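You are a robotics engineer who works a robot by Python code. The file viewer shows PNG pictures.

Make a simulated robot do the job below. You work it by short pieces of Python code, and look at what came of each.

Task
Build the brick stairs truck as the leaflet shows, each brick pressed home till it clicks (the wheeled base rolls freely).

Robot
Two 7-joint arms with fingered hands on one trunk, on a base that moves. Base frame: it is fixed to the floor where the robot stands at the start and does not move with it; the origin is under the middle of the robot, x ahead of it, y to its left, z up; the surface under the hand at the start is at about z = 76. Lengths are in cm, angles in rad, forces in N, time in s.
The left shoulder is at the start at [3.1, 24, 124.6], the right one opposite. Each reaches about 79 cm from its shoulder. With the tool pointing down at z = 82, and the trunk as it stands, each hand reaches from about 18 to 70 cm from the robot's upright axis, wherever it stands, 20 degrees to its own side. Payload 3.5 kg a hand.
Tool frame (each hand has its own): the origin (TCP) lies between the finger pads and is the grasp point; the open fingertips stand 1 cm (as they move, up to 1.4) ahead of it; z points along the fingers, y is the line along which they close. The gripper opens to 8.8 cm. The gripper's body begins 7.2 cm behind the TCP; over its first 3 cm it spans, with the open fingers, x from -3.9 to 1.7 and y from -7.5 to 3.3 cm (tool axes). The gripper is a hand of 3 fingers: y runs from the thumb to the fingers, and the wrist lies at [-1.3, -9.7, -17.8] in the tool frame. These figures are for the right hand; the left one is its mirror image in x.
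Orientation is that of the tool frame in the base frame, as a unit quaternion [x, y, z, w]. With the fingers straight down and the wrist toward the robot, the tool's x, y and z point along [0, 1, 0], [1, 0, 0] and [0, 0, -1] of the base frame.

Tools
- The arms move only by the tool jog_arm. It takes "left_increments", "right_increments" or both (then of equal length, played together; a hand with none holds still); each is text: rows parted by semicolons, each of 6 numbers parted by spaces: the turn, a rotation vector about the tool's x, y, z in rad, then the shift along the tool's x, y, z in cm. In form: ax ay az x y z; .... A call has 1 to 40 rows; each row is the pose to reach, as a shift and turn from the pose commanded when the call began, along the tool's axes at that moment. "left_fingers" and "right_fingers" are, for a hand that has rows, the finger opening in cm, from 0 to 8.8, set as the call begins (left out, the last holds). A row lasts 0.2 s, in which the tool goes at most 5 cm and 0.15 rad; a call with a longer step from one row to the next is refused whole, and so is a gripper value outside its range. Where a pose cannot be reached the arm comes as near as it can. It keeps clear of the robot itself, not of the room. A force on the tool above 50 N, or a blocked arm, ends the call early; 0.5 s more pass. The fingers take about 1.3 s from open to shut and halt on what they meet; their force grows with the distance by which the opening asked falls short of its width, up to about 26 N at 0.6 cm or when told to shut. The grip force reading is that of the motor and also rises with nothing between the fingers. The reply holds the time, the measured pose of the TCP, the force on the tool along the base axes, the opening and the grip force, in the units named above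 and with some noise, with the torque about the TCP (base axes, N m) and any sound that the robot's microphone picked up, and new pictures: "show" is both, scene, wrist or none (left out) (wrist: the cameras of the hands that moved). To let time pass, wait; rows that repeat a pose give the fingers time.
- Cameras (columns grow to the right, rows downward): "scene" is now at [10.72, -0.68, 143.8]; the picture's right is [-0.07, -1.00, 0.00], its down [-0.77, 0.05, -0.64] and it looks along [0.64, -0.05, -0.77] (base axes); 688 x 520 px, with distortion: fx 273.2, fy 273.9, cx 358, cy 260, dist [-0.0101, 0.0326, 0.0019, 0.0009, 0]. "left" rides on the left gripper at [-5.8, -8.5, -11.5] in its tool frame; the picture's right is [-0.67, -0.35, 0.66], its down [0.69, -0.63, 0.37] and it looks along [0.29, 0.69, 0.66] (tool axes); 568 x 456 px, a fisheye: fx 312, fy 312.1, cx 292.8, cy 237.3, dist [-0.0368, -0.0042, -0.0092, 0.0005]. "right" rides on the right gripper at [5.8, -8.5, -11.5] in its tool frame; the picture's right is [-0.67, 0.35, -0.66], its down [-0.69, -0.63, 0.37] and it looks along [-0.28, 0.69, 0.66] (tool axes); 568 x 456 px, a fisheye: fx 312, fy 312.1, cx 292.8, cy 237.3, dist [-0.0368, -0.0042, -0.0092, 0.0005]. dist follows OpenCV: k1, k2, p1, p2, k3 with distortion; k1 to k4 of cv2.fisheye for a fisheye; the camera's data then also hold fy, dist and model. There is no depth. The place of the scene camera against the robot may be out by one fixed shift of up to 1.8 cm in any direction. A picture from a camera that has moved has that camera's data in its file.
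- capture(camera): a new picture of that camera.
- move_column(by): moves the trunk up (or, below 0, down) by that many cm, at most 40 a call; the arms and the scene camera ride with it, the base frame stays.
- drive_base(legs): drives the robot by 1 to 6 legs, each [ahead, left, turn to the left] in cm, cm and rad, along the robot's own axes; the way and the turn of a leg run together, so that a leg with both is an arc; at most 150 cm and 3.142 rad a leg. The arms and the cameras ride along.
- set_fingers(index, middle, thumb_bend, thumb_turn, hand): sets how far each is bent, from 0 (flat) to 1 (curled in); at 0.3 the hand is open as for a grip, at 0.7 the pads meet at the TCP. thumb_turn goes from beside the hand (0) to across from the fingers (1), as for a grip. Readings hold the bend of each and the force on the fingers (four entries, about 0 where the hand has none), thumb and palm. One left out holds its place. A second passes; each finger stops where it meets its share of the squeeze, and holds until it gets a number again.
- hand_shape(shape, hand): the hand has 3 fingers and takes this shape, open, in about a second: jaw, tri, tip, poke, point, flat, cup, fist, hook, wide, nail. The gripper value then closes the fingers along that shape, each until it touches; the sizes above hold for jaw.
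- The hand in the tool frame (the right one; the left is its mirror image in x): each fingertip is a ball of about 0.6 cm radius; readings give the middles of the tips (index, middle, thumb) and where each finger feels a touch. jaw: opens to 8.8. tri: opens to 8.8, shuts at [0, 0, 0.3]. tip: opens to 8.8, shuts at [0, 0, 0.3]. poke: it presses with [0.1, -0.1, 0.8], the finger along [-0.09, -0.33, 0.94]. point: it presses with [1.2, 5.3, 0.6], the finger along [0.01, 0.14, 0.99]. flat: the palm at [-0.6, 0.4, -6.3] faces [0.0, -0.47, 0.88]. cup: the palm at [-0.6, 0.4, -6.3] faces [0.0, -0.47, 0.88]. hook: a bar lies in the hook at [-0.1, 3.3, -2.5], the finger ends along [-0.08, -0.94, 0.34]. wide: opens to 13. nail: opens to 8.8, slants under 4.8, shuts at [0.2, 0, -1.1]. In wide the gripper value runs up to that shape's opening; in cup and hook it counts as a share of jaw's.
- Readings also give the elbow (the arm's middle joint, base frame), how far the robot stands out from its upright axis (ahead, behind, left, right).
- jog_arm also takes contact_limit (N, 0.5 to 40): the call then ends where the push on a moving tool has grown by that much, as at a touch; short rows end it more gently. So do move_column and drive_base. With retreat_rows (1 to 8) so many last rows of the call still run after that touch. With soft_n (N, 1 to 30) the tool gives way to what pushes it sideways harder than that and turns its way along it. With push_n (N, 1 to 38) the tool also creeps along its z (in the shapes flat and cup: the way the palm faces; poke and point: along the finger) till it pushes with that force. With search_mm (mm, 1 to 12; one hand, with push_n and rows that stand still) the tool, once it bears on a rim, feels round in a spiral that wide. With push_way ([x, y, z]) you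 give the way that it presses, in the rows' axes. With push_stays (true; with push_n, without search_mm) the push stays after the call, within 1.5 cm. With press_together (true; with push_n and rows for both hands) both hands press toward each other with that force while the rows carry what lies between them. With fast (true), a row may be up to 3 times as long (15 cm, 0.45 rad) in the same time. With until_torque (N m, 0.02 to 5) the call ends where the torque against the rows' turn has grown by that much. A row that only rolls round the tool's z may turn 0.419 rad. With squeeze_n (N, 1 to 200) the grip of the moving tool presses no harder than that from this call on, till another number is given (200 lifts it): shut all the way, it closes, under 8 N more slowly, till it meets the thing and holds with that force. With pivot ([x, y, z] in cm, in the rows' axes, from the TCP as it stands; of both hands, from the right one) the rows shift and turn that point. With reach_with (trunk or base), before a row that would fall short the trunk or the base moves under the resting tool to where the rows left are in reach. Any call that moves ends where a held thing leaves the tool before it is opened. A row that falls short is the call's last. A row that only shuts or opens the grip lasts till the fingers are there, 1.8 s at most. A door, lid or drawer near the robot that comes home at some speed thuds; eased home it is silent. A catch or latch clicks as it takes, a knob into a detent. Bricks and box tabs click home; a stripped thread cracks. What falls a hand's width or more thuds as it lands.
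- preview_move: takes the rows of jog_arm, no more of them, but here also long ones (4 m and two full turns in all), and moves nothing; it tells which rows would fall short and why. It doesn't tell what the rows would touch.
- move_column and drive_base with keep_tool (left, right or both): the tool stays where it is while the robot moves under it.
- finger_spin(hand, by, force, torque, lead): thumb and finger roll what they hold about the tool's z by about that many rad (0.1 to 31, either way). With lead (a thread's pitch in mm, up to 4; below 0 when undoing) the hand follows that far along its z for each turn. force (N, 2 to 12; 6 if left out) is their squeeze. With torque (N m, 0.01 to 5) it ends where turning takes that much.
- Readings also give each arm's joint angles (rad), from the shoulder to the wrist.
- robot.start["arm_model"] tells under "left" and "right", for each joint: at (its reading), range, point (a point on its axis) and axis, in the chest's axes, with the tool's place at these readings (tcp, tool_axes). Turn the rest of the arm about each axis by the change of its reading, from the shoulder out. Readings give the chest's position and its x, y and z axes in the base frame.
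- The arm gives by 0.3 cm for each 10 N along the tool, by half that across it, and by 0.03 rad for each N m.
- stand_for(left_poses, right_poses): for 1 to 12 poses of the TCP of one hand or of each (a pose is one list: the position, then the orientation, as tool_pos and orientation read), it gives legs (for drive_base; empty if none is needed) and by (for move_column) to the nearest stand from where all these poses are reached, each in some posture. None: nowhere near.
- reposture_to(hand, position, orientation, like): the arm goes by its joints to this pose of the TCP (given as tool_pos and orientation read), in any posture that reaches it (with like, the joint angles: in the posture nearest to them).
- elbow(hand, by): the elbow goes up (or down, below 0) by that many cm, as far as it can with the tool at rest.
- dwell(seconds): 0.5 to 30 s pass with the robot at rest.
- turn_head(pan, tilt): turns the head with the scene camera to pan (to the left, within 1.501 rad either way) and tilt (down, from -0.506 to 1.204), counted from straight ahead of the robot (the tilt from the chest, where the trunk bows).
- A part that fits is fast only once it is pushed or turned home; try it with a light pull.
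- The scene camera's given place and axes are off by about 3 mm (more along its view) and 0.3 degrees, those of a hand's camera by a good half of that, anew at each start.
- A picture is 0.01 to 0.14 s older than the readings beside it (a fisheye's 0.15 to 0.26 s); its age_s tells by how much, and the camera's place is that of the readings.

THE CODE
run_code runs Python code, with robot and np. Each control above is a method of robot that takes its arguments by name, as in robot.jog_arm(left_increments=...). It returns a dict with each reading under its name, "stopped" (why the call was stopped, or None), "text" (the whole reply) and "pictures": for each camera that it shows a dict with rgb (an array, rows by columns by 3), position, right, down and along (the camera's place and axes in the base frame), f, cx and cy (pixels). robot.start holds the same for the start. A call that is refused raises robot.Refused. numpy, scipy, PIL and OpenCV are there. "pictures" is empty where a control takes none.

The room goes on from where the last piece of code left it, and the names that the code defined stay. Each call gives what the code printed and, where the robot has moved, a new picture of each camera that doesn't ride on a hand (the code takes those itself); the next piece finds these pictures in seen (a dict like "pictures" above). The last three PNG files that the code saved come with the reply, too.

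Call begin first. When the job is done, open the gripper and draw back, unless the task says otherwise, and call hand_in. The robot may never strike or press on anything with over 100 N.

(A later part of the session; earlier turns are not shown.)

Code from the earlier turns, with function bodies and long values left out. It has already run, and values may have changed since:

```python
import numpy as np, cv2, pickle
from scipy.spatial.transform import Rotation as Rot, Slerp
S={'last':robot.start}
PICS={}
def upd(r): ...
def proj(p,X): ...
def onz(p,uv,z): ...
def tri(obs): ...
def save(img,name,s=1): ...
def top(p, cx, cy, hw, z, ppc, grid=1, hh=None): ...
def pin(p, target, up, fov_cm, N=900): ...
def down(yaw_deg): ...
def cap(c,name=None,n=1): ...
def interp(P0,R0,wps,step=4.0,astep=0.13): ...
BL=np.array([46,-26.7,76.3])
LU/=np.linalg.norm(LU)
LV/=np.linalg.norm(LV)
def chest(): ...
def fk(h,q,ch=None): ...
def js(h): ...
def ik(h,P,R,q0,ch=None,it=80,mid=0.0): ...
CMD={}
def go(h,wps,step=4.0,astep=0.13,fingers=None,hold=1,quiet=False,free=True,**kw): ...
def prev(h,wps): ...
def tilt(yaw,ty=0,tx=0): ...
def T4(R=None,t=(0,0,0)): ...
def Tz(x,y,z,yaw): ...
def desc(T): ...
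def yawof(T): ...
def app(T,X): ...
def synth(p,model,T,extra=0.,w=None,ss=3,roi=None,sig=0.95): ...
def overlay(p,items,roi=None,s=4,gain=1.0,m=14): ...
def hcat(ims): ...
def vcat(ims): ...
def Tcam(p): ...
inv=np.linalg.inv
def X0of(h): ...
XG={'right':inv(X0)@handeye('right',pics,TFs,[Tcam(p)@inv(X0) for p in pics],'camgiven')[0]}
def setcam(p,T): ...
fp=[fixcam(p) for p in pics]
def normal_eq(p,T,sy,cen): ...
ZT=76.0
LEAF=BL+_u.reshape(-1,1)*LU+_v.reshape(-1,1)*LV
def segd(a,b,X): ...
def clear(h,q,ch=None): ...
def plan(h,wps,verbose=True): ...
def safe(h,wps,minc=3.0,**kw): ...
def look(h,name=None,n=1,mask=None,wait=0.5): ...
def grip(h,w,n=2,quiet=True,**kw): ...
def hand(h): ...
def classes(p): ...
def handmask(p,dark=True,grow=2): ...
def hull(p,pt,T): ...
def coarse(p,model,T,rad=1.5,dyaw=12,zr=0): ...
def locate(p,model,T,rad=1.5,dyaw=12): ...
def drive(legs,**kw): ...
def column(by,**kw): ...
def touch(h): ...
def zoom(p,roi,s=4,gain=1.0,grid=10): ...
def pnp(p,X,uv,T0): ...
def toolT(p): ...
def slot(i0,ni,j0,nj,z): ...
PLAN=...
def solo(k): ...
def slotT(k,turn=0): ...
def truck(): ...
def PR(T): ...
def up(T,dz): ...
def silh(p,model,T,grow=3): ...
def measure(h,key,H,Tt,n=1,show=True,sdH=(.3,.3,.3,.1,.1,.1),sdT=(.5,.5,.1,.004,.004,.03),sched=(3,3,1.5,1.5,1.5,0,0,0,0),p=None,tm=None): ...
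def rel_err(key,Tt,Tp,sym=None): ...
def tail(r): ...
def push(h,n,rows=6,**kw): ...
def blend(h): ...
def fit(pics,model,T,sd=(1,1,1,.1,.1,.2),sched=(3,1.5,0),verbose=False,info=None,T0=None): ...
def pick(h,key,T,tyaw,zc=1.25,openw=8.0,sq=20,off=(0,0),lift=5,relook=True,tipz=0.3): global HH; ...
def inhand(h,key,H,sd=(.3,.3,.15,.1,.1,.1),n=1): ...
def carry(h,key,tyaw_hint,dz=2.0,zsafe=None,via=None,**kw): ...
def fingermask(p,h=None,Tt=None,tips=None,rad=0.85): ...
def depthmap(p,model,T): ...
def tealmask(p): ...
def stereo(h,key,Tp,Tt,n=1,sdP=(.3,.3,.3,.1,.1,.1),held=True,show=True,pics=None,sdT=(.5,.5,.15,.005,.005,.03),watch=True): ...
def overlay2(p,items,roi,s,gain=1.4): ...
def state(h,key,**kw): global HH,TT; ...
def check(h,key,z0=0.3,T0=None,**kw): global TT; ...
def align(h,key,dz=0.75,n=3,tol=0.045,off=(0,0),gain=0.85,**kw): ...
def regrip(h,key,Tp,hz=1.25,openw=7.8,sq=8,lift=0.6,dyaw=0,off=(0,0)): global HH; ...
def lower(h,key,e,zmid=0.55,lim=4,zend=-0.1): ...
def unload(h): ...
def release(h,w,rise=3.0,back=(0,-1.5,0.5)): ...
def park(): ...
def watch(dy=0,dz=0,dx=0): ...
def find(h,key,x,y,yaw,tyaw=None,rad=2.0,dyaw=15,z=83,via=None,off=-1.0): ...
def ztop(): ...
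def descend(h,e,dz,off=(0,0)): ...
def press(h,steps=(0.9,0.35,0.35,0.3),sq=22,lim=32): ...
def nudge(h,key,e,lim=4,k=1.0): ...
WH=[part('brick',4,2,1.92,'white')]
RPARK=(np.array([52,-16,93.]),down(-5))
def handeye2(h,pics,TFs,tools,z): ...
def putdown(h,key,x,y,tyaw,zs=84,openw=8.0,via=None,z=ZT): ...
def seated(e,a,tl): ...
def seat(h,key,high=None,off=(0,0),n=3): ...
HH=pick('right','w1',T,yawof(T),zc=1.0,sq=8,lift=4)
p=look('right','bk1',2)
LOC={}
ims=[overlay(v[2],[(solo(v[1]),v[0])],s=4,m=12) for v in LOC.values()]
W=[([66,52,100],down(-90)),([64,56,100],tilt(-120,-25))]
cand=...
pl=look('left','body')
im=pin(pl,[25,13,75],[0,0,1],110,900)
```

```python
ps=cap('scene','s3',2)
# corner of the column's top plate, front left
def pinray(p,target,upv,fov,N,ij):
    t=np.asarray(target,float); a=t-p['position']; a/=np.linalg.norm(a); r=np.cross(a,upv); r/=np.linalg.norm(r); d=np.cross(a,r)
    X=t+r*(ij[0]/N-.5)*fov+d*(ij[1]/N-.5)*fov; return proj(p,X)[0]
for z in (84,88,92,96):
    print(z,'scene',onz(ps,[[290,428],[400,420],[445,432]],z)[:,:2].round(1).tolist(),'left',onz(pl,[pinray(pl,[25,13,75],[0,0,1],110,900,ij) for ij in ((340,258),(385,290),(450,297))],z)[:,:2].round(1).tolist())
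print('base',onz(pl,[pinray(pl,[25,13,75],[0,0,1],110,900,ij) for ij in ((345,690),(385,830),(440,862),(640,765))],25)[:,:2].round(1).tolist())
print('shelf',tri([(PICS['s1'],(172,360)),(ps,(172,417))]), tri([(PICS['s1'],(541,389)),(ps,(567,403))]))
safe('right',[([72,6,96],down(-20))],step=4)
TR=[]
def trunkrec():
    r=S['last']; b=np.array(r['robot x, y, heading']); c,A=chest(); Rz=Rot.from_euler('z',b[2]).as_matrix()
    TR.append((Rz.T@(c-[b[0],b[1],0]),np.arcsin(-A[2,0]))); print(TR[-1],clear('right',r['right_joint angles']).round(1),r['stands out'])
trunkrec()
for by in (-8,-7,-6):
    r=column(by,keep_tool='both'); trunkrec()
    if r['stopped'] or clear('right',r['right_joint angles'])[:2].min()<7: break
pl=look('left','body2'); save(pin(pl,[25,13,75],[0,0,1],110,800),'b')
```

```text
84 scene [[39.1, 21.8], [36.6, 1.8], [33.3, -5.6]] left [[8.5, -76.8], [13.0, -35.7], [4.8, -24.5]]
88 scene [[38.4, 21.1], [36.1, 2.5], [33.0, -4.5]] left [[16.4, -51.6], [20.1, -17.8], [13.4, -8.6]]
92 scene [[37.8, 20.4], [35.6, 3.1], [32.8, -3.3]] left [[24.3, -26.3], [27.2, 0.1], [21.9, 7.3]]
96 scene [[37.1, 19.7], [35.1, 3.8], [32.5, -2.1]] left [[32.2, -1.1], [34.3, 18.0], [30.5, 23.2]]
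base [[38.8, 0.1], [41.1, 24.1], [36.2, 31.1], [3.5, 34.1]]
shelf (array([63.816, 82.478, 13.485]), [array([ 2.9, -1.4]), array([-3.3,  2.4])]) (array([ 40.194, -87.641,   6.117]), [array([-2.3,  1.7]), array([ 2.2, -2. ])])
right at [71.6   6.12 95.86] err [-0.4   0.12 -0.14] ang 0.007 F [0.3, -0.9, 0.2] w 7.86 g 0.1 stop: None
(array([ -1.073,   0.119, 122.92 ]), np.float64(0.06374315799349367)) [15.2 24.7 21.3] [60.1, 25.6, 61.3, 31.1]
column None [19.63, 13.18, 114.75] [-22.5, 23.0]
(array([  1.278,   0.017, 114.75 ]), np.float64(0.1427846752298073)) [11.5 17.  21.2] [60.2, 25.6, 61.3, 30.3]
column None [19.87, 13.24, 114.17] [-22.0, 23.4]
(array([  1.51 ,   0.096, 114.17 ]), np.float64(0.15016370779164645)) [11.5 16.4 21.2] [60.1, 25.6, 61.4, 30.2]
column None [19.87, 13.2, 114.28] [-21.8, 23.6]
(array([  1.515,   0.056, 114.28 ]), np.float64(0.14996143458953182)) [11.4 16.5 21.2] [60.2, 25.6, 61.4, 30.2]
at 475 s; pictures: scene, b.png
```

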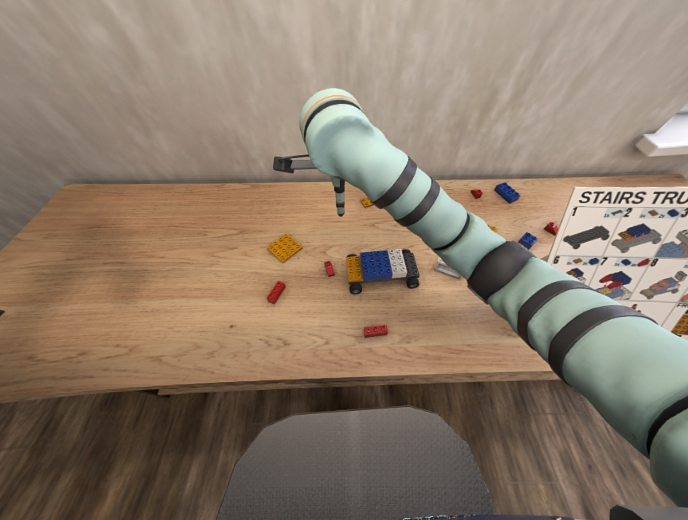

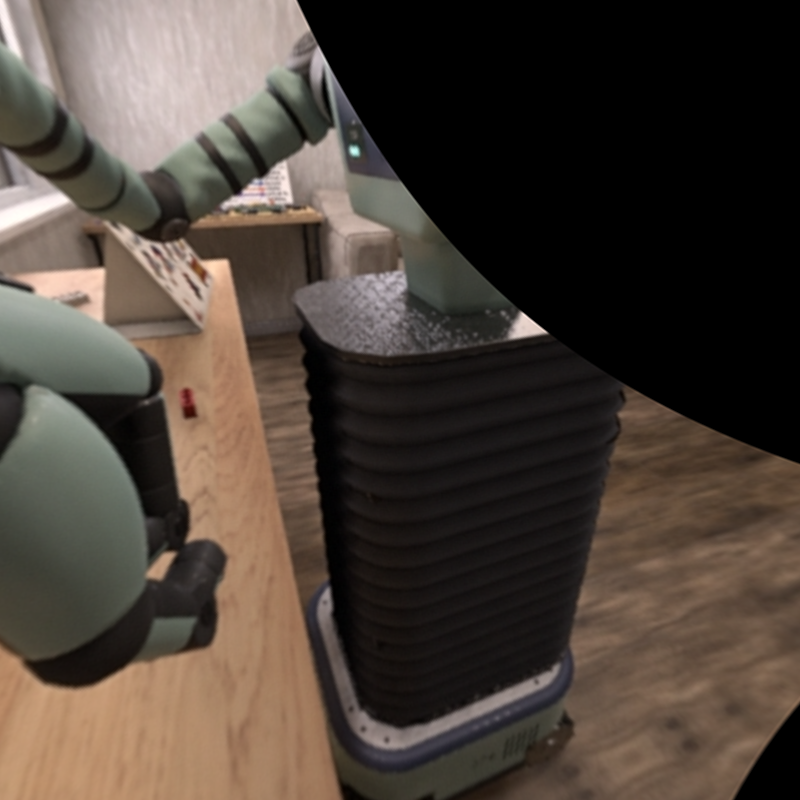

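```python
print(r['text'][-300:])
def chest_at(x,y,hd,lev):
    rx,z,pt={123:(-1.07,122.9,0.064),115:(1.3,114.75,0.143)}[lev]
    Rz=Rot.from_euler('z',hd); return np.array([x,y,0])+Rz.apply([rx,0,z]),(Rz*Rot.from_euler('y',pt)).as_matrix()
def edge_x(y): return 44.8+(y-12.4)*0.1557
def best_q(h,P,R,ch,seeds=None):
    out=[]
    for q0 in seeds or [[0.6,0.3,-0.3,1.2,0.8,-1.4,0.5],[0.9,0.7,-1.0,1.3,1.2,-1.2,0.8],[1.3,0.9,-1.6,1.3,1.4,-0.8,0.9]]:
        q,e,pts,m=ik(h,P,R,q0,ch,it=40)
        if e<0.1: out.append((clear(h,q,ch),m.min(),q,pts))
    return out
targets={'white_b':((66.8,-58,77.3),[-55,-145]),'sl_d':((70.2,-48.7,77.8),[-58,-148,-100]),'b22_b':((66.8,-39.8,77.3),[-50,-95,-140]),'y22_b':((72.4,-32.1,75.6),[-35,-125]),'blue_d':((84.5,-43.3,77.3),[15,-75]),'sl_c':((86.3,-34.6,77.8),[-86,4]),'blue_c':((86.5,-18.1,77.3),[-13,-103]),'orange':((92.5,-17.4,77.3),[-20,-60])}
res=[]
for y in (-10,-22,-34):
  for hd in (-0.7,-1.0,-1.3):
    x=edge_x(y)-22.5; ch=chest_at(x,y,hd,115); line=[]
    for nm,(P,yaws) in targets.items():
        b=None
        for yw in yaws:
            for c,m,q,pts in best_q('left',P,down(yw),ch):
                if m>0.15 and q[3]>0.35 and (b is None or c[0]>b[0]): b=(c[0],yw)
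        line.append('%s:%s'%(nm,'-' if b is None else '%.0f@%d'%b))
    print(y,hd,' '.join(line))
```

```text
2.64, 98.97]
trunk travel left (down, up): [-21.8, 23.6]
robot x, y, heading: [18.36, 13.33, -0.123]
stands out: [60.2, 25.6, 61.4, 30.2]
chest position: [19.87, 13.2, 114.28]
chest axes: [[0.9816, -0.1192, -0.1494], [0.1203, 0.9927, -0.002], [0.1486, -0.016, 0.9888]]
head pan, tilt: [-0.068, 0.829]
-10 -0.7 white_b:- sl_d:2@-100 b22_b:7@-140 y22_b:14@-125 blue_d:- sl_c:14@-86 blue_c:28@-103 orange:27@-60
-10 -1.0 white_b:-2@-55 sl_d:6@-100 b22_b:9@-140 y22_b:14@-125 blue_d:12@-75 sl_c:19@-86 blue_c:26@-103 orange:27@-60
-10 -1.3 white_b:2@-55 sl_d:8@-100 b22_b:9@-140 y22_b:14@-125 blue_d:14@-75 sl_c:18@-86 blue_c:22@-103 orange:22@-60
-22 -0.7 white_b:-3@-55 sl_d:5@-100 b22_b:7@-140 y22_b:14@-125 blue_d:9@-75 sl_c:15@-86 blue_c:21@-103 orange:22@-60
-22 -1.0 white_b:1@-55 sl_d:7@-100 b22_b:8@-140 y22_b:14@-125 blue_d:11@-75 sl_c:15@-86 blue_c:18@-103 orange:20@-20
-22 -1.3 white_b:2@-55 sl_d:8@-100 b22_b:8@-140 y22_b:13@-125 blue_d:10@-75 sl_c:11@-86 blue_c:17@-13 orange:16@-20
-34 -0.7 white_b:-1@-55 sl_d:4@-100 b22_b:6@-140 y22_b:12@-125 blue_d:7@-75 sl_c:10@-86 blue_c:16@-13 orange:17@-20
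-34 -1.0 white_b:1@-55 sl_d:5@-100 b22_b:6@-140 y22_b:11@-125 blue_d:7@-75 sl_c:9@-86 blue_c:15@-13 orange:13@-20
-34 -1.3 white_b:2@-145 sl_d:7@-100 b22_b:5@-140 y22_b:10@-125 blue_d:9@15 sl_c:8@4 blue_c:14@-13 orange:10@-20
at 475 s; pictures: none, as the robot has not moved
```

```python
topedge=BL+np.linspace(-1,43.5,30)[:,None]*LU+30.5*LV
LEAF=np.vstack([LEAF[:660]]+[np.c_[topedge[:,:2],np.full(30,z)] for z in np.arange(76,102,2.0)])
def lean(yaw,a,b=0): return down(yaw)*Rot.from_euler('yx',[a,b],degrees=True)
print(lean(-55,20).apply([0,0,-1]))
for y in (-18,-26):
  for hd in (-1.0,-1.2,-1.4):
    x=edge_x(y)-22.5; ch=chest_at(x,y,hd,115); line=[]
    for yw,a,b_ in ((-55,-15,0),(-55,-25,0),(-145,0,0),(-145,-20,0),(-145,20,0)):
        b=None
        for c,m,q,pts in best_q('left',(66.8,-58,77.3),lean(yw,a,b_),ch):
            if m>0.15 and q[3]>0.35 and (b is None or c[0]>b[0]): b=(c[0],m,q[3])
        line.append('%d/%d:%s'%(yw,a,'-' if b is None else '%.1f m%.1f e%.1f'%b))
    print(y,hd,' | '.join(line))
```

```text
[-0.28  -0.196  0.94 ]
-18 -1.0 -55/-15:0.1 m1.1 e1.4 | -55/-25:1.6 m1.1 e1.4 | -145/0:-4.2 m0.4 e0.6 | -145/-20:- | -145/20:1.8 m0.7 e1.1
-18 -1.2 -55/-15:0.1 m0.9 e1.6 | -55/-25:1.6 m0.9 e1.6 | -145/0:-0.4 m0.4 e1.0 | -145/-20:- | -145/20:3.9 m0.6 e1.4
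-18 -1.4 -55/-15:0.1 m0.7 e1.8 | -55/-25:1.6 m0.8 e1.7 | -145/0:1.7 m0.3 e1.3 | -145/-20:-3.9 m0.3 e0.7 | -145/20:3.4 m0.7 e1.6
-26 -1.0 -55/-15:0.1 m0.8 e1.7 | -55/-25:1.6 m0.9 e1.6 | -145/0:-1.5 m0.4 e1.1 | -145/-20:- | -145/20:2.7 m0.6 e1.4
-26 -1.2 -55/-15:0.1 m0.7 e1.9 | -55/-25:1.6 m0.7 e1.8 | -145/0:1.0 m0.4 e1.3 | -145/-20:-4.3 m0.4 e0.9 | -145/20:3.8 m0.5 e1.6
-26 -1.4 -55/-15:0.1 m0.5 e2.0 | -55/-25:1.6 m0.6 e1.9 | -145/0:0.9 m0.4 e1.5 | -145/-20:-1.9 m0.2 e1.1 | -145/20:5.1 m0.2 e1.7
at 475 s; pictures: none, as the robot has not moved
```

```python
def simdrive(legs,qs=None):
    r=S['last']; b=np.array(r['robot x, y, heading']); c,A=chest(); Rz=Rot.from_euler('z',b[2]).as_matrix()
    c0=Rz.T@(c-[b[0],b[1],0]); A0=Rz.T@A; qs=qs or {h:r[h+'_joint angles'] for h in('left','right')}
    for lgs in legs:
        mn={h:np.full(3,99.) for h in qs}; de=99
        for i in range(12):
            hd=b[2]+lgs[2]/24; b=b+np.r_[Rot.from_euler('z',hd).apply([lgs[0]/12,lgs[1]/12,0])[:2],lgs[2]/12]
            Rz=Rot.from_euler('z',b[2]).as_matrix(); ch=(Rz@c0+[b[0],b[1],0],Rz@A0)
            for h in qs: mn[h]=np.minimum(mn[h],clear(h,qs[h],ch))
            de=min(de,(edge_x(b[1])-b[0])*0.988)
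        print(np.round(lgs,2),'->',b.round(2),{h:v.round(1).tolist() for h,v in mn.items()},'axis-edge %.1f'%de,'tcpL',fk('left',qs['left'],ch)[0].round(0),'tcpR',fk('right',qs['right'],ch)[0].round(0))
def leg_to(b,x,y):
    d=Rot.from_euler('z',-b[2]).apply([x-b[0],y-b[1],0]); return [float(d[0]),float(d[1]),0.]
chB=chest_at(16.9,-22,-1.25,115)
sol=best_q('left',(80,-28,93),down(-110),chB)
for c,m,q,pts in sol: print(c.round(1),round(m,2),q.round(2),pts[3].round(0))
qL=max(sol,key=lambda s:s[0][0]+5*s[1])[2]
Pr=np.array([46,-26,106.]); qR,e,pts,m=ik('right',[44,-22,96],down(-25),S['last']['right_joint angles']); print(qR,e,m.min(),clear('right',qR))
qR,e,pts,m=ik('right',[48,-16,92],down(-15),S['last']['right_joint angles']); print(qR,e,m.min(),clear('right',qR),pts[3])
b=S['last']['robot x, y, heading']
legs=[[-6,0,0],[0,0,-1.25-b[2]]]
b2=[b[0]-6*np.cos(b[2]),b[1]-6*np.sin(b[2]),-1.25]; legs.append(leg_to(b2,16.9,-22))
simdrive(legs,{'left':qL,'right':qR}); print(fk('left',qL)[0],fk('left',qL)[1].as_matrix())
```

```text
[15.4 21.8  5.5] 0.5 [-0.49  1.05  0.9   1.67  2.36 -1.84 -0.46] [ 63.  -1. 104.]
[15.4 29.3  5.5] 0.0 [ 1.69  2.34 -2.14  1.68  2.86 -1.1  -1.24] [ 64.  -3. 123.]
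[15.4 29.3  5.5] 0.0 [ 1.69  2.34 -2.14  1.68  2.86 -1.1  -1.24] [ 64.  -3. 123.]
[ 0.03   0.81   0.365  2.513  1.98  -2.795  2.138] 9.389336254983897 0.0 [ 2.724 11.199 42.762]
[ 0.166  0.496  0.003  2.513  1.623 -2.861  1.898] 7.148467988937694 0.0 [ 4.606  4.882 40.008] [ 23.174 -25.614  87.382]
[-6  0  0] -> [12.41 14.07 -0.12] {'left': [67.8, 21.3, 52.4], 'right': [4.6, 4.9, 40.5]} axis-edge 26.8 tcpL [45. 69. 92.] tcpR [ 43. -18.  87.]
[ 0.    0.   -1.13] -> [12.41 14.07 -1.25] {'left': [33.0, 21.3, 15.3], 'right': [6.2, 4.9, 48.8]} axis-edge 32.3 tcpL [76.  8. 92.] tcpR [ -3. -27.  87.]
[35.64 -7.11  0.  ] -> [ 16.9  -22.    -1.25] {'left': [14.6, 21.3, 5.5], 'right': [35.5, 4.9, 79.2]} axis-edge 22.3 tcpL [ 80. -28.  92.] tcpR [  1. -63.  87.]
[50.767 67.813 92.262] [[ 0.711  0.704 -0.007]
 [ 0.704 -0.711 -0.001]
 [-0.005 -0.004 -1.   ]]
at 475 s; pictures: none, as the robot has not moved
```

```python
column(9)
safe('right',[([60,-8,98],down(-10)),RPARK],step=4); js('right')
P,R,_=fk('left',qL); print(P)
safe('left',[([56,60,102],down(-80)),(P,down(-45))],step=4); js('left')
simdrive(legs)
```

```text
column None [17.21, 13.68, 123.35] [-30.8, 14.6]
right at [ 52.11 -16.07  92.88] err [ 0.11 -0.07 -0.12] ang 0.009 F [0.5, 0.5, -0.1] w 7.86 g 0.0 stop: None
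right q [0.19, 1.009, -0.443, 2.368, 0.963, -1.635, 1.412] elbow [21.61, -35.91, 106.91]
[ 49.94   67.9   103.615]
left at [ 49.85  67.77 103.52] err [-0.09 -0.13 -0.1 ] ang 0.007 F [-0.8, 0.3, 0.3] w 8.07 g 0.0 stop: None
left q [-0.798, 1.292, 0.834, 1.639, 2.48, -1.501, -0.649] elbow [16.54, 66.12, 121.08]
[-6  0  0] -> [12.41 14.07 -0.12] {'left': [72.6, 38.5, 53.4], 'right': [9.0, 24.2, 37.8]} axis-edge 26.8 tcpL [ 44.  69. 104.] tcpR [ 46. -15.  93.]
[ 0.    0.   -1.13] -> [12.41 14.07 -1.25] {'left': [33.7, 38.5, 16.1], 'right': [8.8, 24.2, 45.7]} axis-edge 32.3 tcpL [ 75.   9. 104.] tcpR [  0. -29.  93.]
[35.64 -7.11  0.  ] -> [ 16.9  -22.    -1.25] {'left': [14.4, 38.5, 6.2], 'right': [33.7, 24.2, 78.9]} axis-edge 22.3 tcpL [ 80. -27. 104.] tcpR [  5. -65.  93.]
at 483 s; pictures: scene
```

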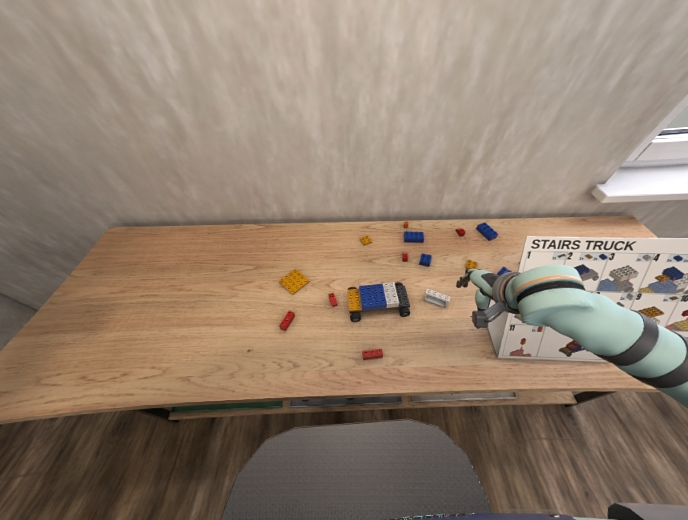

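```python
drive(legs[:2],contact_limit=8)
b=S['last']['robot x, y, heading']; l=leg_to(b,16.7,-22); simdrive([l])
drive([l],contact_limit=8)
r=upd(robot.turn_head(pan=0.95,tilt=0.8))
upd(robot.hand_shape(shape='jaw',hand='left')); grip('left',8.8,2)
pl=look('left','bk2',2); save(pl,'a',2)
```

```text
drive None [12.3, 14.08, -1.258] [43.5, 26.4, 70.3, 56.0]
[35.68 -6.92  0.  ] -> [ 16.7  -22.    -1.26] {'left': [14.1, 38.5, 6.0], 'right': [34.2, 24.3, 79.5]} axis-edge 22.5 tcpL [ 79. -28. 104.] tcpR [  4. -65.  93.]
drive stopped in leg 1: the robot was blocked (the scanner: something stands in the base's way); the commanded pose is now the measured one [16.84, -21.1, -1.263] [43.5, 25.1, 70.3, 56.0]
at 508 s; pictures: scene, a.png
```

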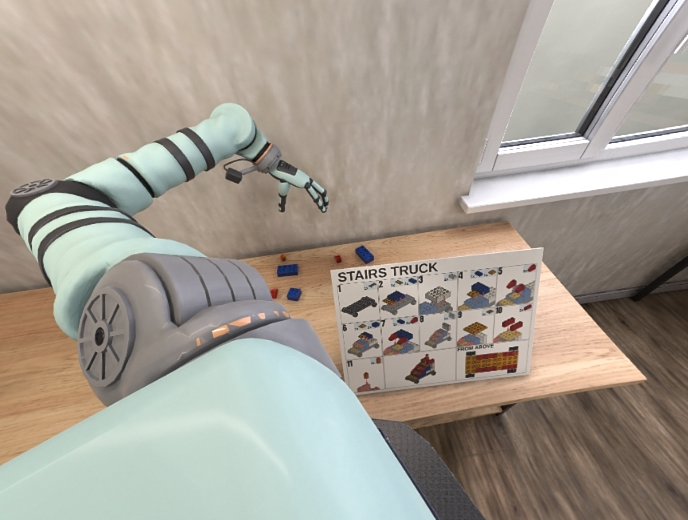

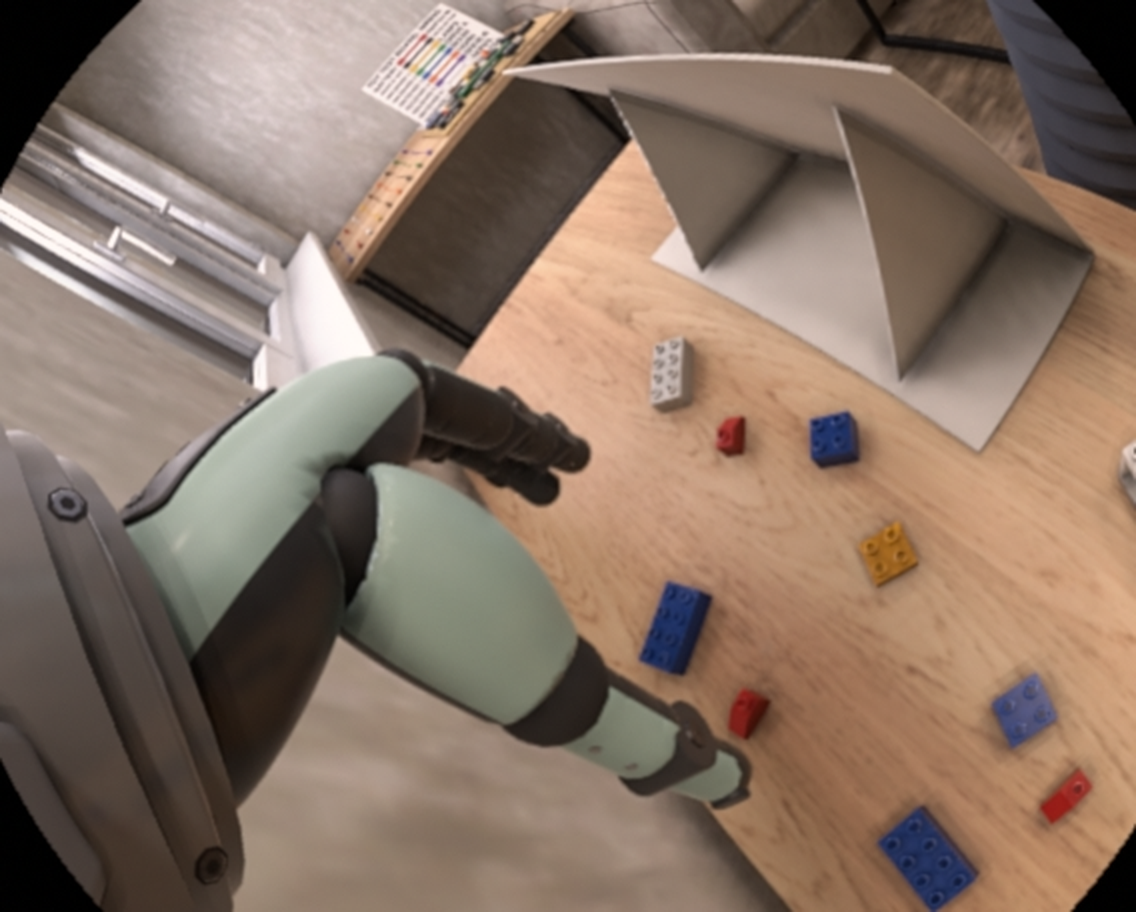

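```python
for nm,key,g,rad,dy in [('white_b','w2',(66.8,-58,37),2.5,20),('b22_b','q1',(66.8,-39.8,-45),1.5,45),('sl_d','s1',(70.2,-48.7,-150),1.5,60),('y22_b','p1',(72.4,-32.1,-35),1,10),('blue_d','b3',(84.5,-43.3,15),1,10),('sl_c','s1',(86.3,-34.6,184),1,10)]:
    LOC[nm]=(locate(pl,solo(key),Tz(g[0],g[1],ZT,g[2]),rad,dy),key,pl); print(nm,desc(LOC[nm][0]))
ims=[overlay(pl,[(solo(LOC[k][1]),LOC[k][0])],s=5,m=10) for k in ['white_b','b22_b','sl_d','y22_b','blue_d','sl_c']]
save(hcat(ims),'a')
print('top corners model',proj(pl,[topedge[0],topedge[-1]]),'seen (445,35),(252,36)')
print(tri([(pl,(445,35)),(PICS['s1'],(464,203))]),tri([(pl,(252,36)),(PICS['s1'],(669,218))]))
print('stand plate',onz(pl,[(489,224),(326,129),(546,128)],76.2).round(1))
column(-8,keep_tool='left'); js('left'); js('right'); print(clear('left',S['last']['left_joint angles']))
```

```text
white_b xyz [ 66.402 -59.416  76.   ] yaw 34.45 up(-0.0,-0.0)deg
b22_b xyz [ 66.916 -39.732  76.   ] yaw -57.11 up(0.0,0.0)deg
sl_d xyz [ 69.766 -48.18   76.   ] yaw 164.46 up(0.0,0.0)deg
y22_b xyz [ 72.331 -32.143  76.   ] yaw -34.48 up(0.0,0.0)deg
blue_d xyz [ 84.481 -43.301  75.999] yaw 15.72 up(0.0,0.0)deg
sl_c xyz [ 86.204 -34.581  76.   ] yaw -175.51 up(-0.0,-0.0)deg
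top corners model [[439.467  48.959]
 [238.366  45.088]] seen (445,35),(252,36)
(array([ 59.86 , -28.843, 102.975]), [array([-4. , -1.9]), array([-1.2,  0.7])]) (array([ 51.199, -69.552, 102.89 ]), [array([-3.1, -0.9]), array([-2.9,  2.5])])
stand plate [[ 63.3 -29.7  76.2]
 [ 54.8 -70.4  76.2]
 [ 44.9 -25.7  76.2]]
column None [17.01, -22.26, 115.19] [-22.8, 22.6]
left q [-0.941, 1.297, 1.19, 1.658, 2.656, -1.689, -0.51] elbow [63.97, 1.8, 116.45]
right q [0.18, 1.042, -0.387, 2.456, 0.963, -1.665, 1.454] elbow [-27.32, -45.69, 98.79]
[14.733 33.248  6.247]
at 512 s; pictures: scene, a.png
```

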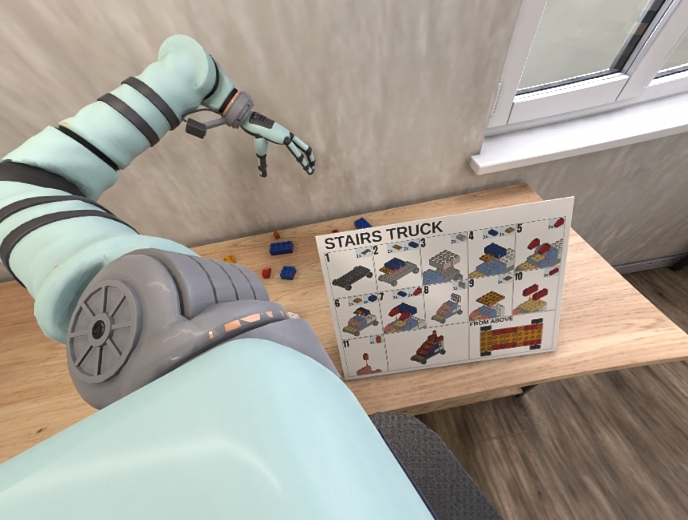

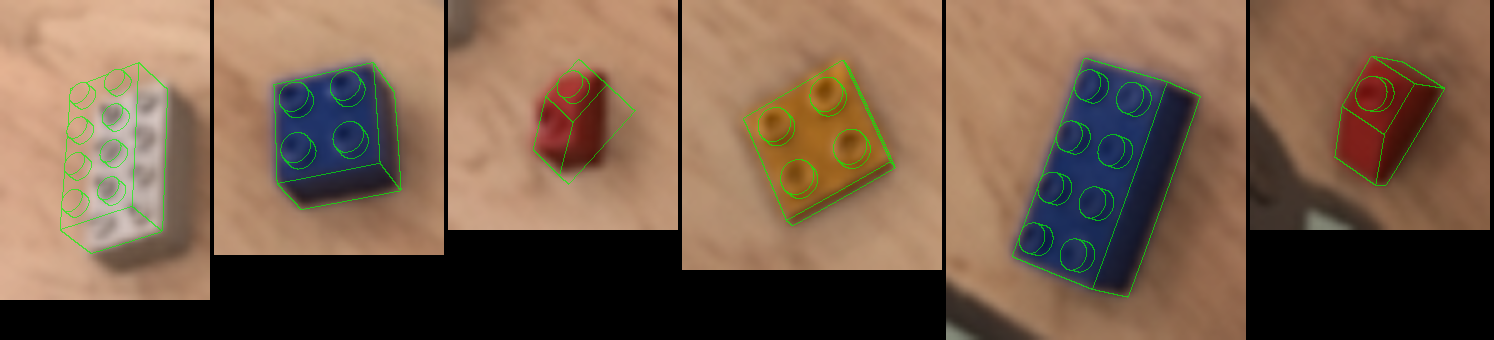

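```python
LEAF=LEAF+[-0.8,0.15,0.3]
def feas(h,P,R,q0=None):
    q=np.array(q0 if q0 is not None else S['last'][h+'_joint angles'])
    for P_i,R_i in interp(*CMD[h],[(P,R)],5,0.2): q,e,pts,m=ik(h,P_i,R_i,q,it=25)
    return 'clear %s e %.1f marg %.2f(j%d) elb %.2f | %s'%(clear(h,q).round(1),e,m.min(),m.argmin()+1,q[3],prev(h,(P,R))[:70].replace('\n',' '))
for nm,P,R in [('b22',(66.9,-39.7,77.4),lean(-147,0)),('b22 l',(66.9,-39.7,77.4),lean(-147,15)),('white',(66.5,-57,77.4),lean(-145,20)),('white',(66.5,-57,77.4),lean(-145,10)),('white55',(66.5,-57,77.4),lean(-55,-28)),
  ('sl_d',(70,-48.5,77.6),lean(-65,-10)),('sl_d',(70,-48.5,77.6),lean(-150,10)),('blue_d',(84.5,-43.3,77.3),down(-74)),('sl_c',(86.2,-34.6,77.6),down(-86)),('blue_c',(86.5,-18.1,77.3),down(-13)),('blue_c',(86.5,-18.1,77.3),down(-103)),('or',(92.5,-17.4,77.3),down(-40)),('or',(92.5,-17.4,77.3),lean(-80,20)),
  ('A',(76,-4,77.3),down(-20)),('B',(76,3,77.3),down(-20)),('C',(76,10,77.3),down(-20)),('A110',(76,-4,77.3),down(-110)),('B110',(76,3,77.3),down(-110)),('C110',(76,10,77.3),down(-110)),('D',(84,4,77.3),down(-20)),('y22a',(88,-3,77.3),down(-30))]:
    print(nm,feas('left',P,R))
```

```text
b22 clear [ 3.2 13.7 11.8] e 0.0 marg 0.65(j5) elb 1.69 | every row is in reach left fingertips at the last pose, as now bent (b
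b22 l clear [ 2.8 13.4 14.9] e 0.0 marg 0.68(j4) elb 1.83 | every row is in reach left fingertips at the last pose, as now bent (b
white clear [ 2.7 13.  14. ] e 0.0 marg 0.97(j4) elb 1.54 | every row is in reach left fingertips at the last pose, as now bent (b
white clear [ 0.6 13.6 11.9] e 0.0 marg 0.84(j5) elb 1.41 | every row is in reach left fingertips at the last pose, as now bent (b
white55 clear [ 2.4 11.  15.8] e 0.0 marg 0.81(j4) elb 1.70 | every row is in reach left fingertips at the last pose, as now bent (b
sl_d clear [ 2.1 13.4 14.9] e 0.0 marg 0.66(j4) elb 1.85 | every row is in reach left fingertips at the last pose, as now bent (b
sl_d clear [ 5.8 13.8  9. ] e 0.0 marg 0.69(j5) elb 1.48 | every row is in reach left fingertips at the last pose, as now bent (b
blue_d clear [ 9.7 13.6  2.3] e 0.0 marg 1.11(j5) elb 1.39 | every row is in reach left fingertips at the last pose, as now bent (b
sl_c clear [12.3 13.9  1.5] e 0.0 marg 0.79(j5) elb 1.30 | every row is in reach left fingertips at the last pose, as now bent (b
blue_c clear [14.7 13.6  2.7] e 0.0 marg 0.47(j1) elb 1.75 | every row is in reach left fingertips at the last pose, as now bent (b
blue_c clear [15.  13.6  1.7] e 0.0 marg 0.53(j5) elb 1.05 | every row is in reach left fingertips at the last pose, as now bent (b
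or clear [16.9 13.6 -2.4] e 0.0 marg 0.54(j1) elb 1.31 | every row is in reach left fingertips at the last pose, as now bent (b
or clear [16.  12.9 -0. ] e 0.0 marg 0.69(j1) elb 1.28 | every row is in reach left fingertips at the last pose, as now bent (b
A clear [19.6 13.6 15.3] e 0.0 marg 0.23(j1) elb 1.93 | every row is in reach left fingertips at the last pose, as now bent (b
B clear [20.  13.6 16.4] e 0.0 marg 0.22(j1) elb 1.76 | every row is in reach left fingertips at the last pose, as now bent (b
C clear [19.9 13.6 17.4] e 0.0 marg 0.24(j1) elb 1.53 | every row is in reach left fingertips at the last pose, as now bent (b
A110 clear [19.2 13.6 13.1] e 0.0 marg 0.39(j1) elb 1.32 | every row is in reach left fingertips at the last pose, as now bent (b
B110 clear [19.2 13.6 14.2] e 0.0 marg 0.39(j1) elb 1.08 | every row is in reach left fingertips at the last pose, as now bent (b
C110 clear [18.6 13.6 15.2] e 0.0 marg 0.40(j5) elb 0.65 | every row is in reach left fingertips at the last pose, as now bent (b
D clear [19.8 13.6  8.6] e 0.0 marg 0.30(j1) elb 1.44 | every row is in reach left fingertips at the last pose, as now bent (b
y22a clear [19.3 13.6  3.8] e 0.0 marg 0.37(j1) elb 1.38 | every row is in reach left fingertips at the last pose, as now bent (b
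at 517 s; pictures: scene
```

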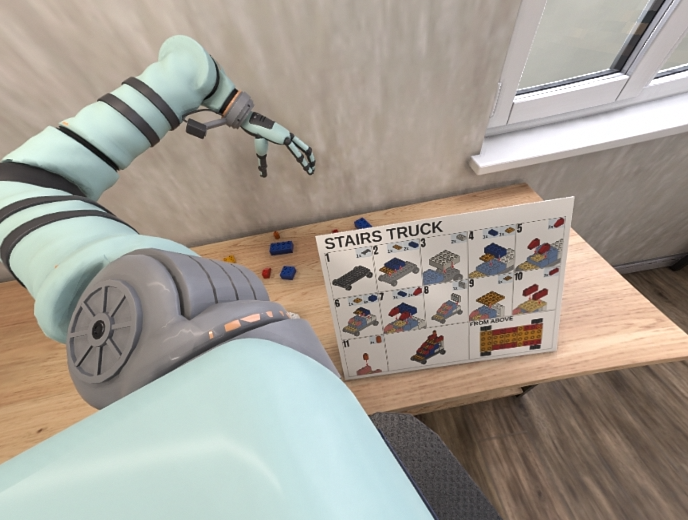

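```python
def hover(h,key,T,R,dz=5.0,rad=1.0,dyaw=10,via=None,zs=88,minc=2.0,**kw):
    P0,R0=CMD[h]; P=np.array([T[0,3],T[1,3],ZT+PLAN[key]['h']+dz])
    safe(h,[([P0[0],P0[1],max(zs,P0[2])],R0)]+(via or [])+[([P[0],P[1],zs],R)],step=3.5,astep=0.12,minc=minc,**kw)
    safe(h,(P,R),step=1.5,hold=2,minc=minc,contact_limit=5); js(h)
    p=look(h); T2=locate(p,solo(key),T,rad,dyaw); print('  found',desc(T2),'clear',clear(h,S['last'][h+'_joint angles']).round(1))
    save(overlay(p,[(solo(key),T2)],s=4,m=40),'f'); S['p']=p; return T2
def pick2(h,key,T,R,zc=1.1,openw=8.0,sq=8,off=(0,0),lift=4,tip=(0,0,0.3),minc=1.5):
    global HH
    c=app(T,[off[0],off[1],zc])-R.apply(tip)+(CMD[h][0]-toolT(S['p'])[:3,3])
    safe(h,(c+[0,0,PLAN[key]['h']-zc+1.7],R),step=1.5,fingers=openw,hold=3,minc=minc,quiet=True)
    r=go(h,(c,R),step=0.4,contact_limit=4,hold=2)
    if r['stopped']: raise RuntimeError('touched on the way down')
    grip(h,0,3,squeeze_n=sq); hand(h); touch(h)
    P,R=CMD[h]; H=inv(T4(R,P))@T
    go(h,(P+[0,0,lift],R),step=1.0,hold=2,quiet=True); hand(h)
    HH=inhand(h,key,H); return HH
T=hover('left','q1',LOC['b22_b'][0],lean(-147,5),via=[([76,-32,92],down(-130))])
```

```text
left at [ 66.78 -39.37  87.75] err [-0.14  0.36 -0.25] ang 0.002 F [0.6, 1.0, -0.1] w 8.15 g 0.0 stop: None
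  clearance now [ 3.  23.8 12.9]
left at [ 67.   -39.64  83.02] err [0.08 0.09 0.1 ] ang 0.002 F [-0.8, -0.9, -0.6] w 8.15 g 0.1 stop: None
  clearance now [ 3.3 19.5 12.7]
left q [-0.232, 1.196, 0.192, 1.845, 2.213, -1.431, -0.944] elbow [66.73, -6.83, 104.66]
  found xyz [ 67.014 -39.775  75.998] yaw -57.12 up(-0.0,-0.0)deg clear [ 3.3 19.5 12.7]
at 526 s; pictures: scene, f.png
```

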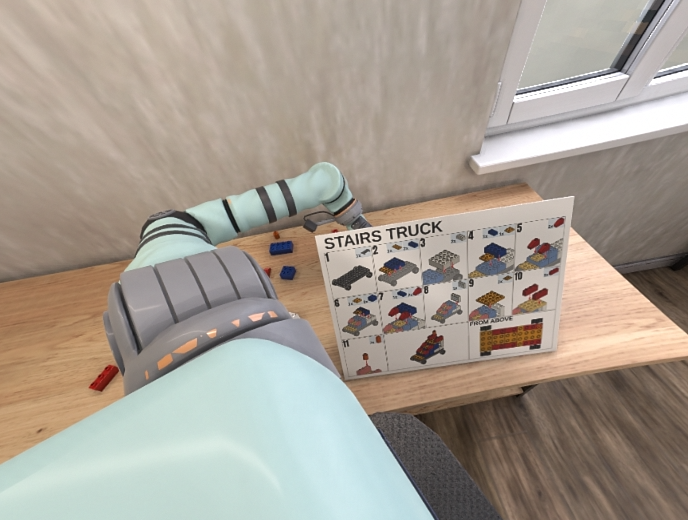

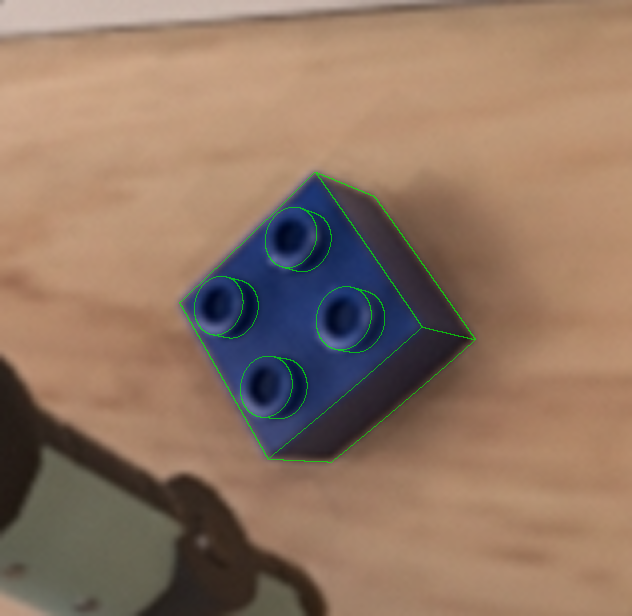

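```python
DEP={}
HH=pick2('left','q1',T,lean(yawof(T)-90,5),zc=1.05,openw=5.2,sq=6,lift=5)
DEP['b22_b']=putdown('left','q1',83,8,-20,zs=85,openw=5.0,via=[([78,-30,85],down(-110)),([80,-10,85],down(-50))]); js('left')
```

```text
clearance now [ 3.4 16.6 12.5]
left at [ 66.96 -39.79  77.31] err [-0.03 -0.08  0.01] ang 0.006 F [-0.6, -0.1, 0.3] w 5.19 g 0.0 stop: None
left jaw w 2.76 g 6.0 tips [[-0.52, 1.85, 0.36], [0.88, 1.89, 0.33], [0.03, -2.21, 0.19]] bend [0.59, 0.59, 0.55, 1.0] ff [4.1, 1.6, 0.0, 0.0, 5.5, 0.0] F [0.2, -0.4, -0.4]
   touch [[-0.45, 1.45, 0.27], [0.9, 1.51, 0.33], [0.05, -1.84, 0.15]] pos [ 66.96 -39.79  77.32]
left jaw w 2.68 g 5.9 tips [[-0.54, 1.69, 0.29], [0.92, 1.8, 0.26], [0.02, -2.39, 0.31]] bend [0.6, 0.59, 0.56, 1.0] ff [3.9, 1.5, 0.0, 0.0, 5.5, 0.1] F [0.1, 1.1, 0.4]
  in hand [-0.09  -0.147  1.366] expected [-0.06  -0.002  1.305] rot [-0.4  0.9  1.2]
left at [83.27  7.79 78.3 ] err [ 0.13 -0.15  0.13] ang 0.004 F [-0.4, -0.6, -0.6] w 2.75 g 6.4 stop: None
left at [83.27  8.04 77.34] err [0.13 0.1  0.47] ang 0.004 F [-0.3, -0.8, -0.1] w 2.83 g 5.7 stop: stopped in row 10 (left hand): the force on the tool changed by as much as was asked; the commanded pose now lies on the row's line, as far along as the tool got
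left jaw w 2.83 g 5.7 tips [[-0.47, 1.84, 0.31], [0.89, 1.91, 0.24], [-0.02, -2.15, 0.15]] bend [0.6, 0.59, 0.55, 1.0] ff [4.2, 1.7, 0.0, 0.1, 5.9, 0.0] F [-0.3, -0.8, -0.1]
left q [-0.874, 0.473, 1.148, 1.503, 1.58, -1.084, -0.119] elbow [45.4, 9.49, 102.05]
at 549 s; pictures: scene, h.png
```

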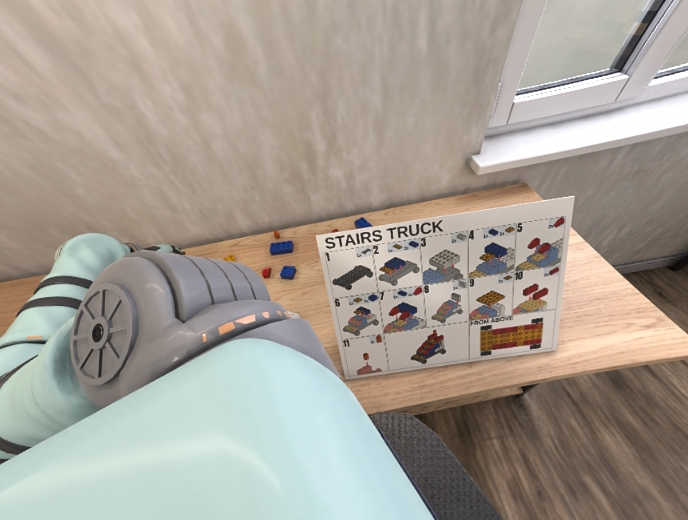

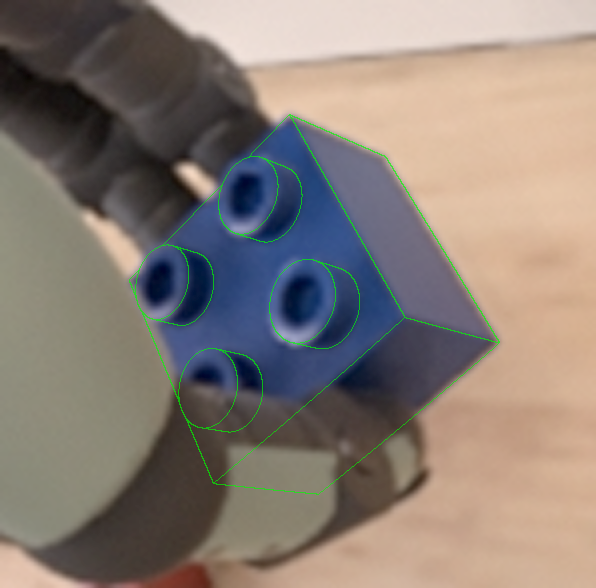

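```python
BACK=[([80,-12,88],down(-55)),([78,-32,88],down(-115))]
P0,R0=CMD['left']
safe('left',[([P0[0],P0[1],88],R0)]+BACK+[([73,-46,86],lean(-140,10))],step=3.5,astep=0.12,minc=2,hold=2); js('left')
p=look('left','bk3')
best=None
for yw in (20,65,200,-20):
    T=locate(p,solo('s1'),Tz(69.9,-48.4,ZT,yw),1,25); sy=synth(dict(p,mask=handmask(p)),solo('s1'),T); c=np.mean(np.minimum(sy['e'],30)); print(desc(T),c)
    if best is None or c<best[0]: best=(c,T)
Ts=best[1]
Tw=fit(dict(p,mask=handmask(p)),WH,Tz(66.4,-57.2,ZT,35),sd=(.5,.5,.01,.001,.001,.1),sched=(4,3,1.5,0)); print(desc(Tw))
save(overlay(p,[(solo('s1'),Ts),(WH,Tw)],s=4,m=30),'a')
```

```text
left at [ 72.95 -46.04  85.82] err [-0.05 -0.04 -0.18] ang 0.003 F [-0.8, 0.1, 0.3] w 4.99 g 0.0 stop: None
  clearance now [ 7.5 17.   7.9]
left q [0.072, 1.03, 0.272, 1.644, 2.108, -1.689, -0.778] elbow [66.38, -12.87, 99.52]
xyz [ 69.717 -48.289  76.001] yaw 30.63 up(0.0,0.0)deg 5.1990500872825445
xyz [ 69.717 -48.289  76.001] yaw 30.65 up(0.0,0.0)deg 5.195117770214348
xyz [ 69.939 -48.109  75.999] yaw -153.02 up(0.0,0.0)deg 12.175943423223737
xyz [ 69.717 -48.289  76.001] yaw 30.59 up(0.0,0.0)deg 5.173139198521858
xyz [ 66.962 -57.475  75.999] yaw 34.22 up(-0.0,0.0)deg
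at 554 s; pictures: scene, a.png
```

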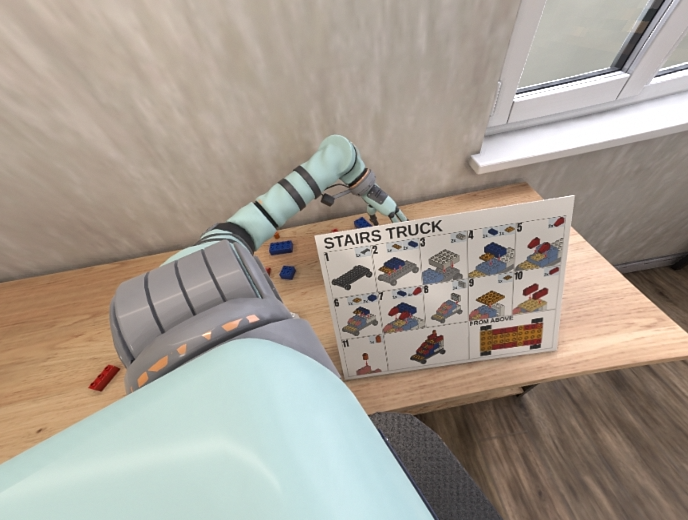

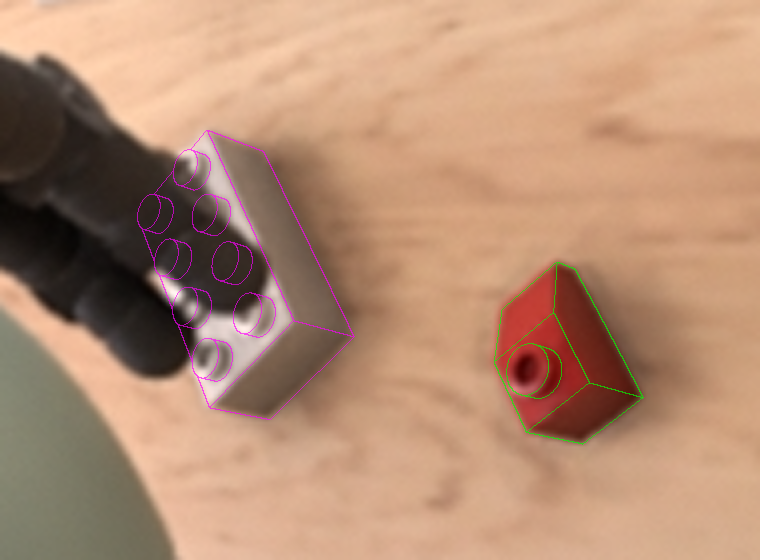

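```python
upd(robot.hand_shape(shape='tip',hand='left')); grip('left',3.6,2)
T=hover('left','s1',Ts,lean(yawof(Ts)-90,-22),via=[([76,-45,88],lean(-90,-10))],rad=0.5,dyaw=5)
HH=pick2('left','s1',T,lean(yawof(T)-90,-22),zc=1.05,openw=3.4,sq=5,off=(0.45,0),lift=3)
```

```text
left at [ 69.67 -48.13  87.9 ] err [-0.05  0.16 -0.1 ] ang 0.005 F [-0.2, -1.2, -0.4] w 3.67 g 0.1 stop: None
  clearance now [ 3.2 17.9 14.3]
left at [ 69.53 -48.31  82.98] err [-0.19 -0.02  0.06] ang 0.002 F [0.4, -0.7, 0.8] w 3.67 g 0.0 stop: None
  clearance now [ 3.  14.4 14.5]
left q [-0.126, 0.934, 0.218, 1.92, 1.37, -1.127, 0.754] elbow [63.48, -8.24, 97.57]
  found xyz [ 69.726 -48.392  76.   ] yaw 30.65 up(0.0,0.0)deg clear [ 3.1 14.4 14.5]
  clearance now [ 3.7 12.5 13.9]
left at [ 70.18 -48.09  77.42] err [-0.11 -0.01  0.08] ang 0.001 F [0.6, 0.0, -0.6] w 3.58 g 0.2 stop: None
left tip w 1.23 g 5.5 tips [[-0.1, 1.09, 0.3], [0.67, -0.34, -4.39], [0.0, -1.35, 0.19]] bend [0.65, 0.97, 0.64, 1.0] ff [4.5, 0.0, 0.1, 0.2, 4.5, 0.0] F [-0.2, 0.0, 0.3]
   touch [[0.05, 0.68, 0.36], None, [-0.08, -0.78, 0.24]] pos [ 70.18 -48.09  77.43]
left tip w 1.23 g 5.4 tips [[-0.02, 1.15, 0.28], [0.68, -0.33, -4.67], [0.0, -1.35, 0.19]] bend [0.65, 0.99, 0.64, 1.0] ff [4.8, 0.1, 0.1, 0.1, 4.8, 0.0] F [0.4, 0.8, -0.1]
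  in hand [ 0.027 -0.019  1.512] expected [-0.081 -0.012  1.487] rot [ 1.3 -1.   2.4]
at 571 s; pictures: scene, f.png, h.png
```

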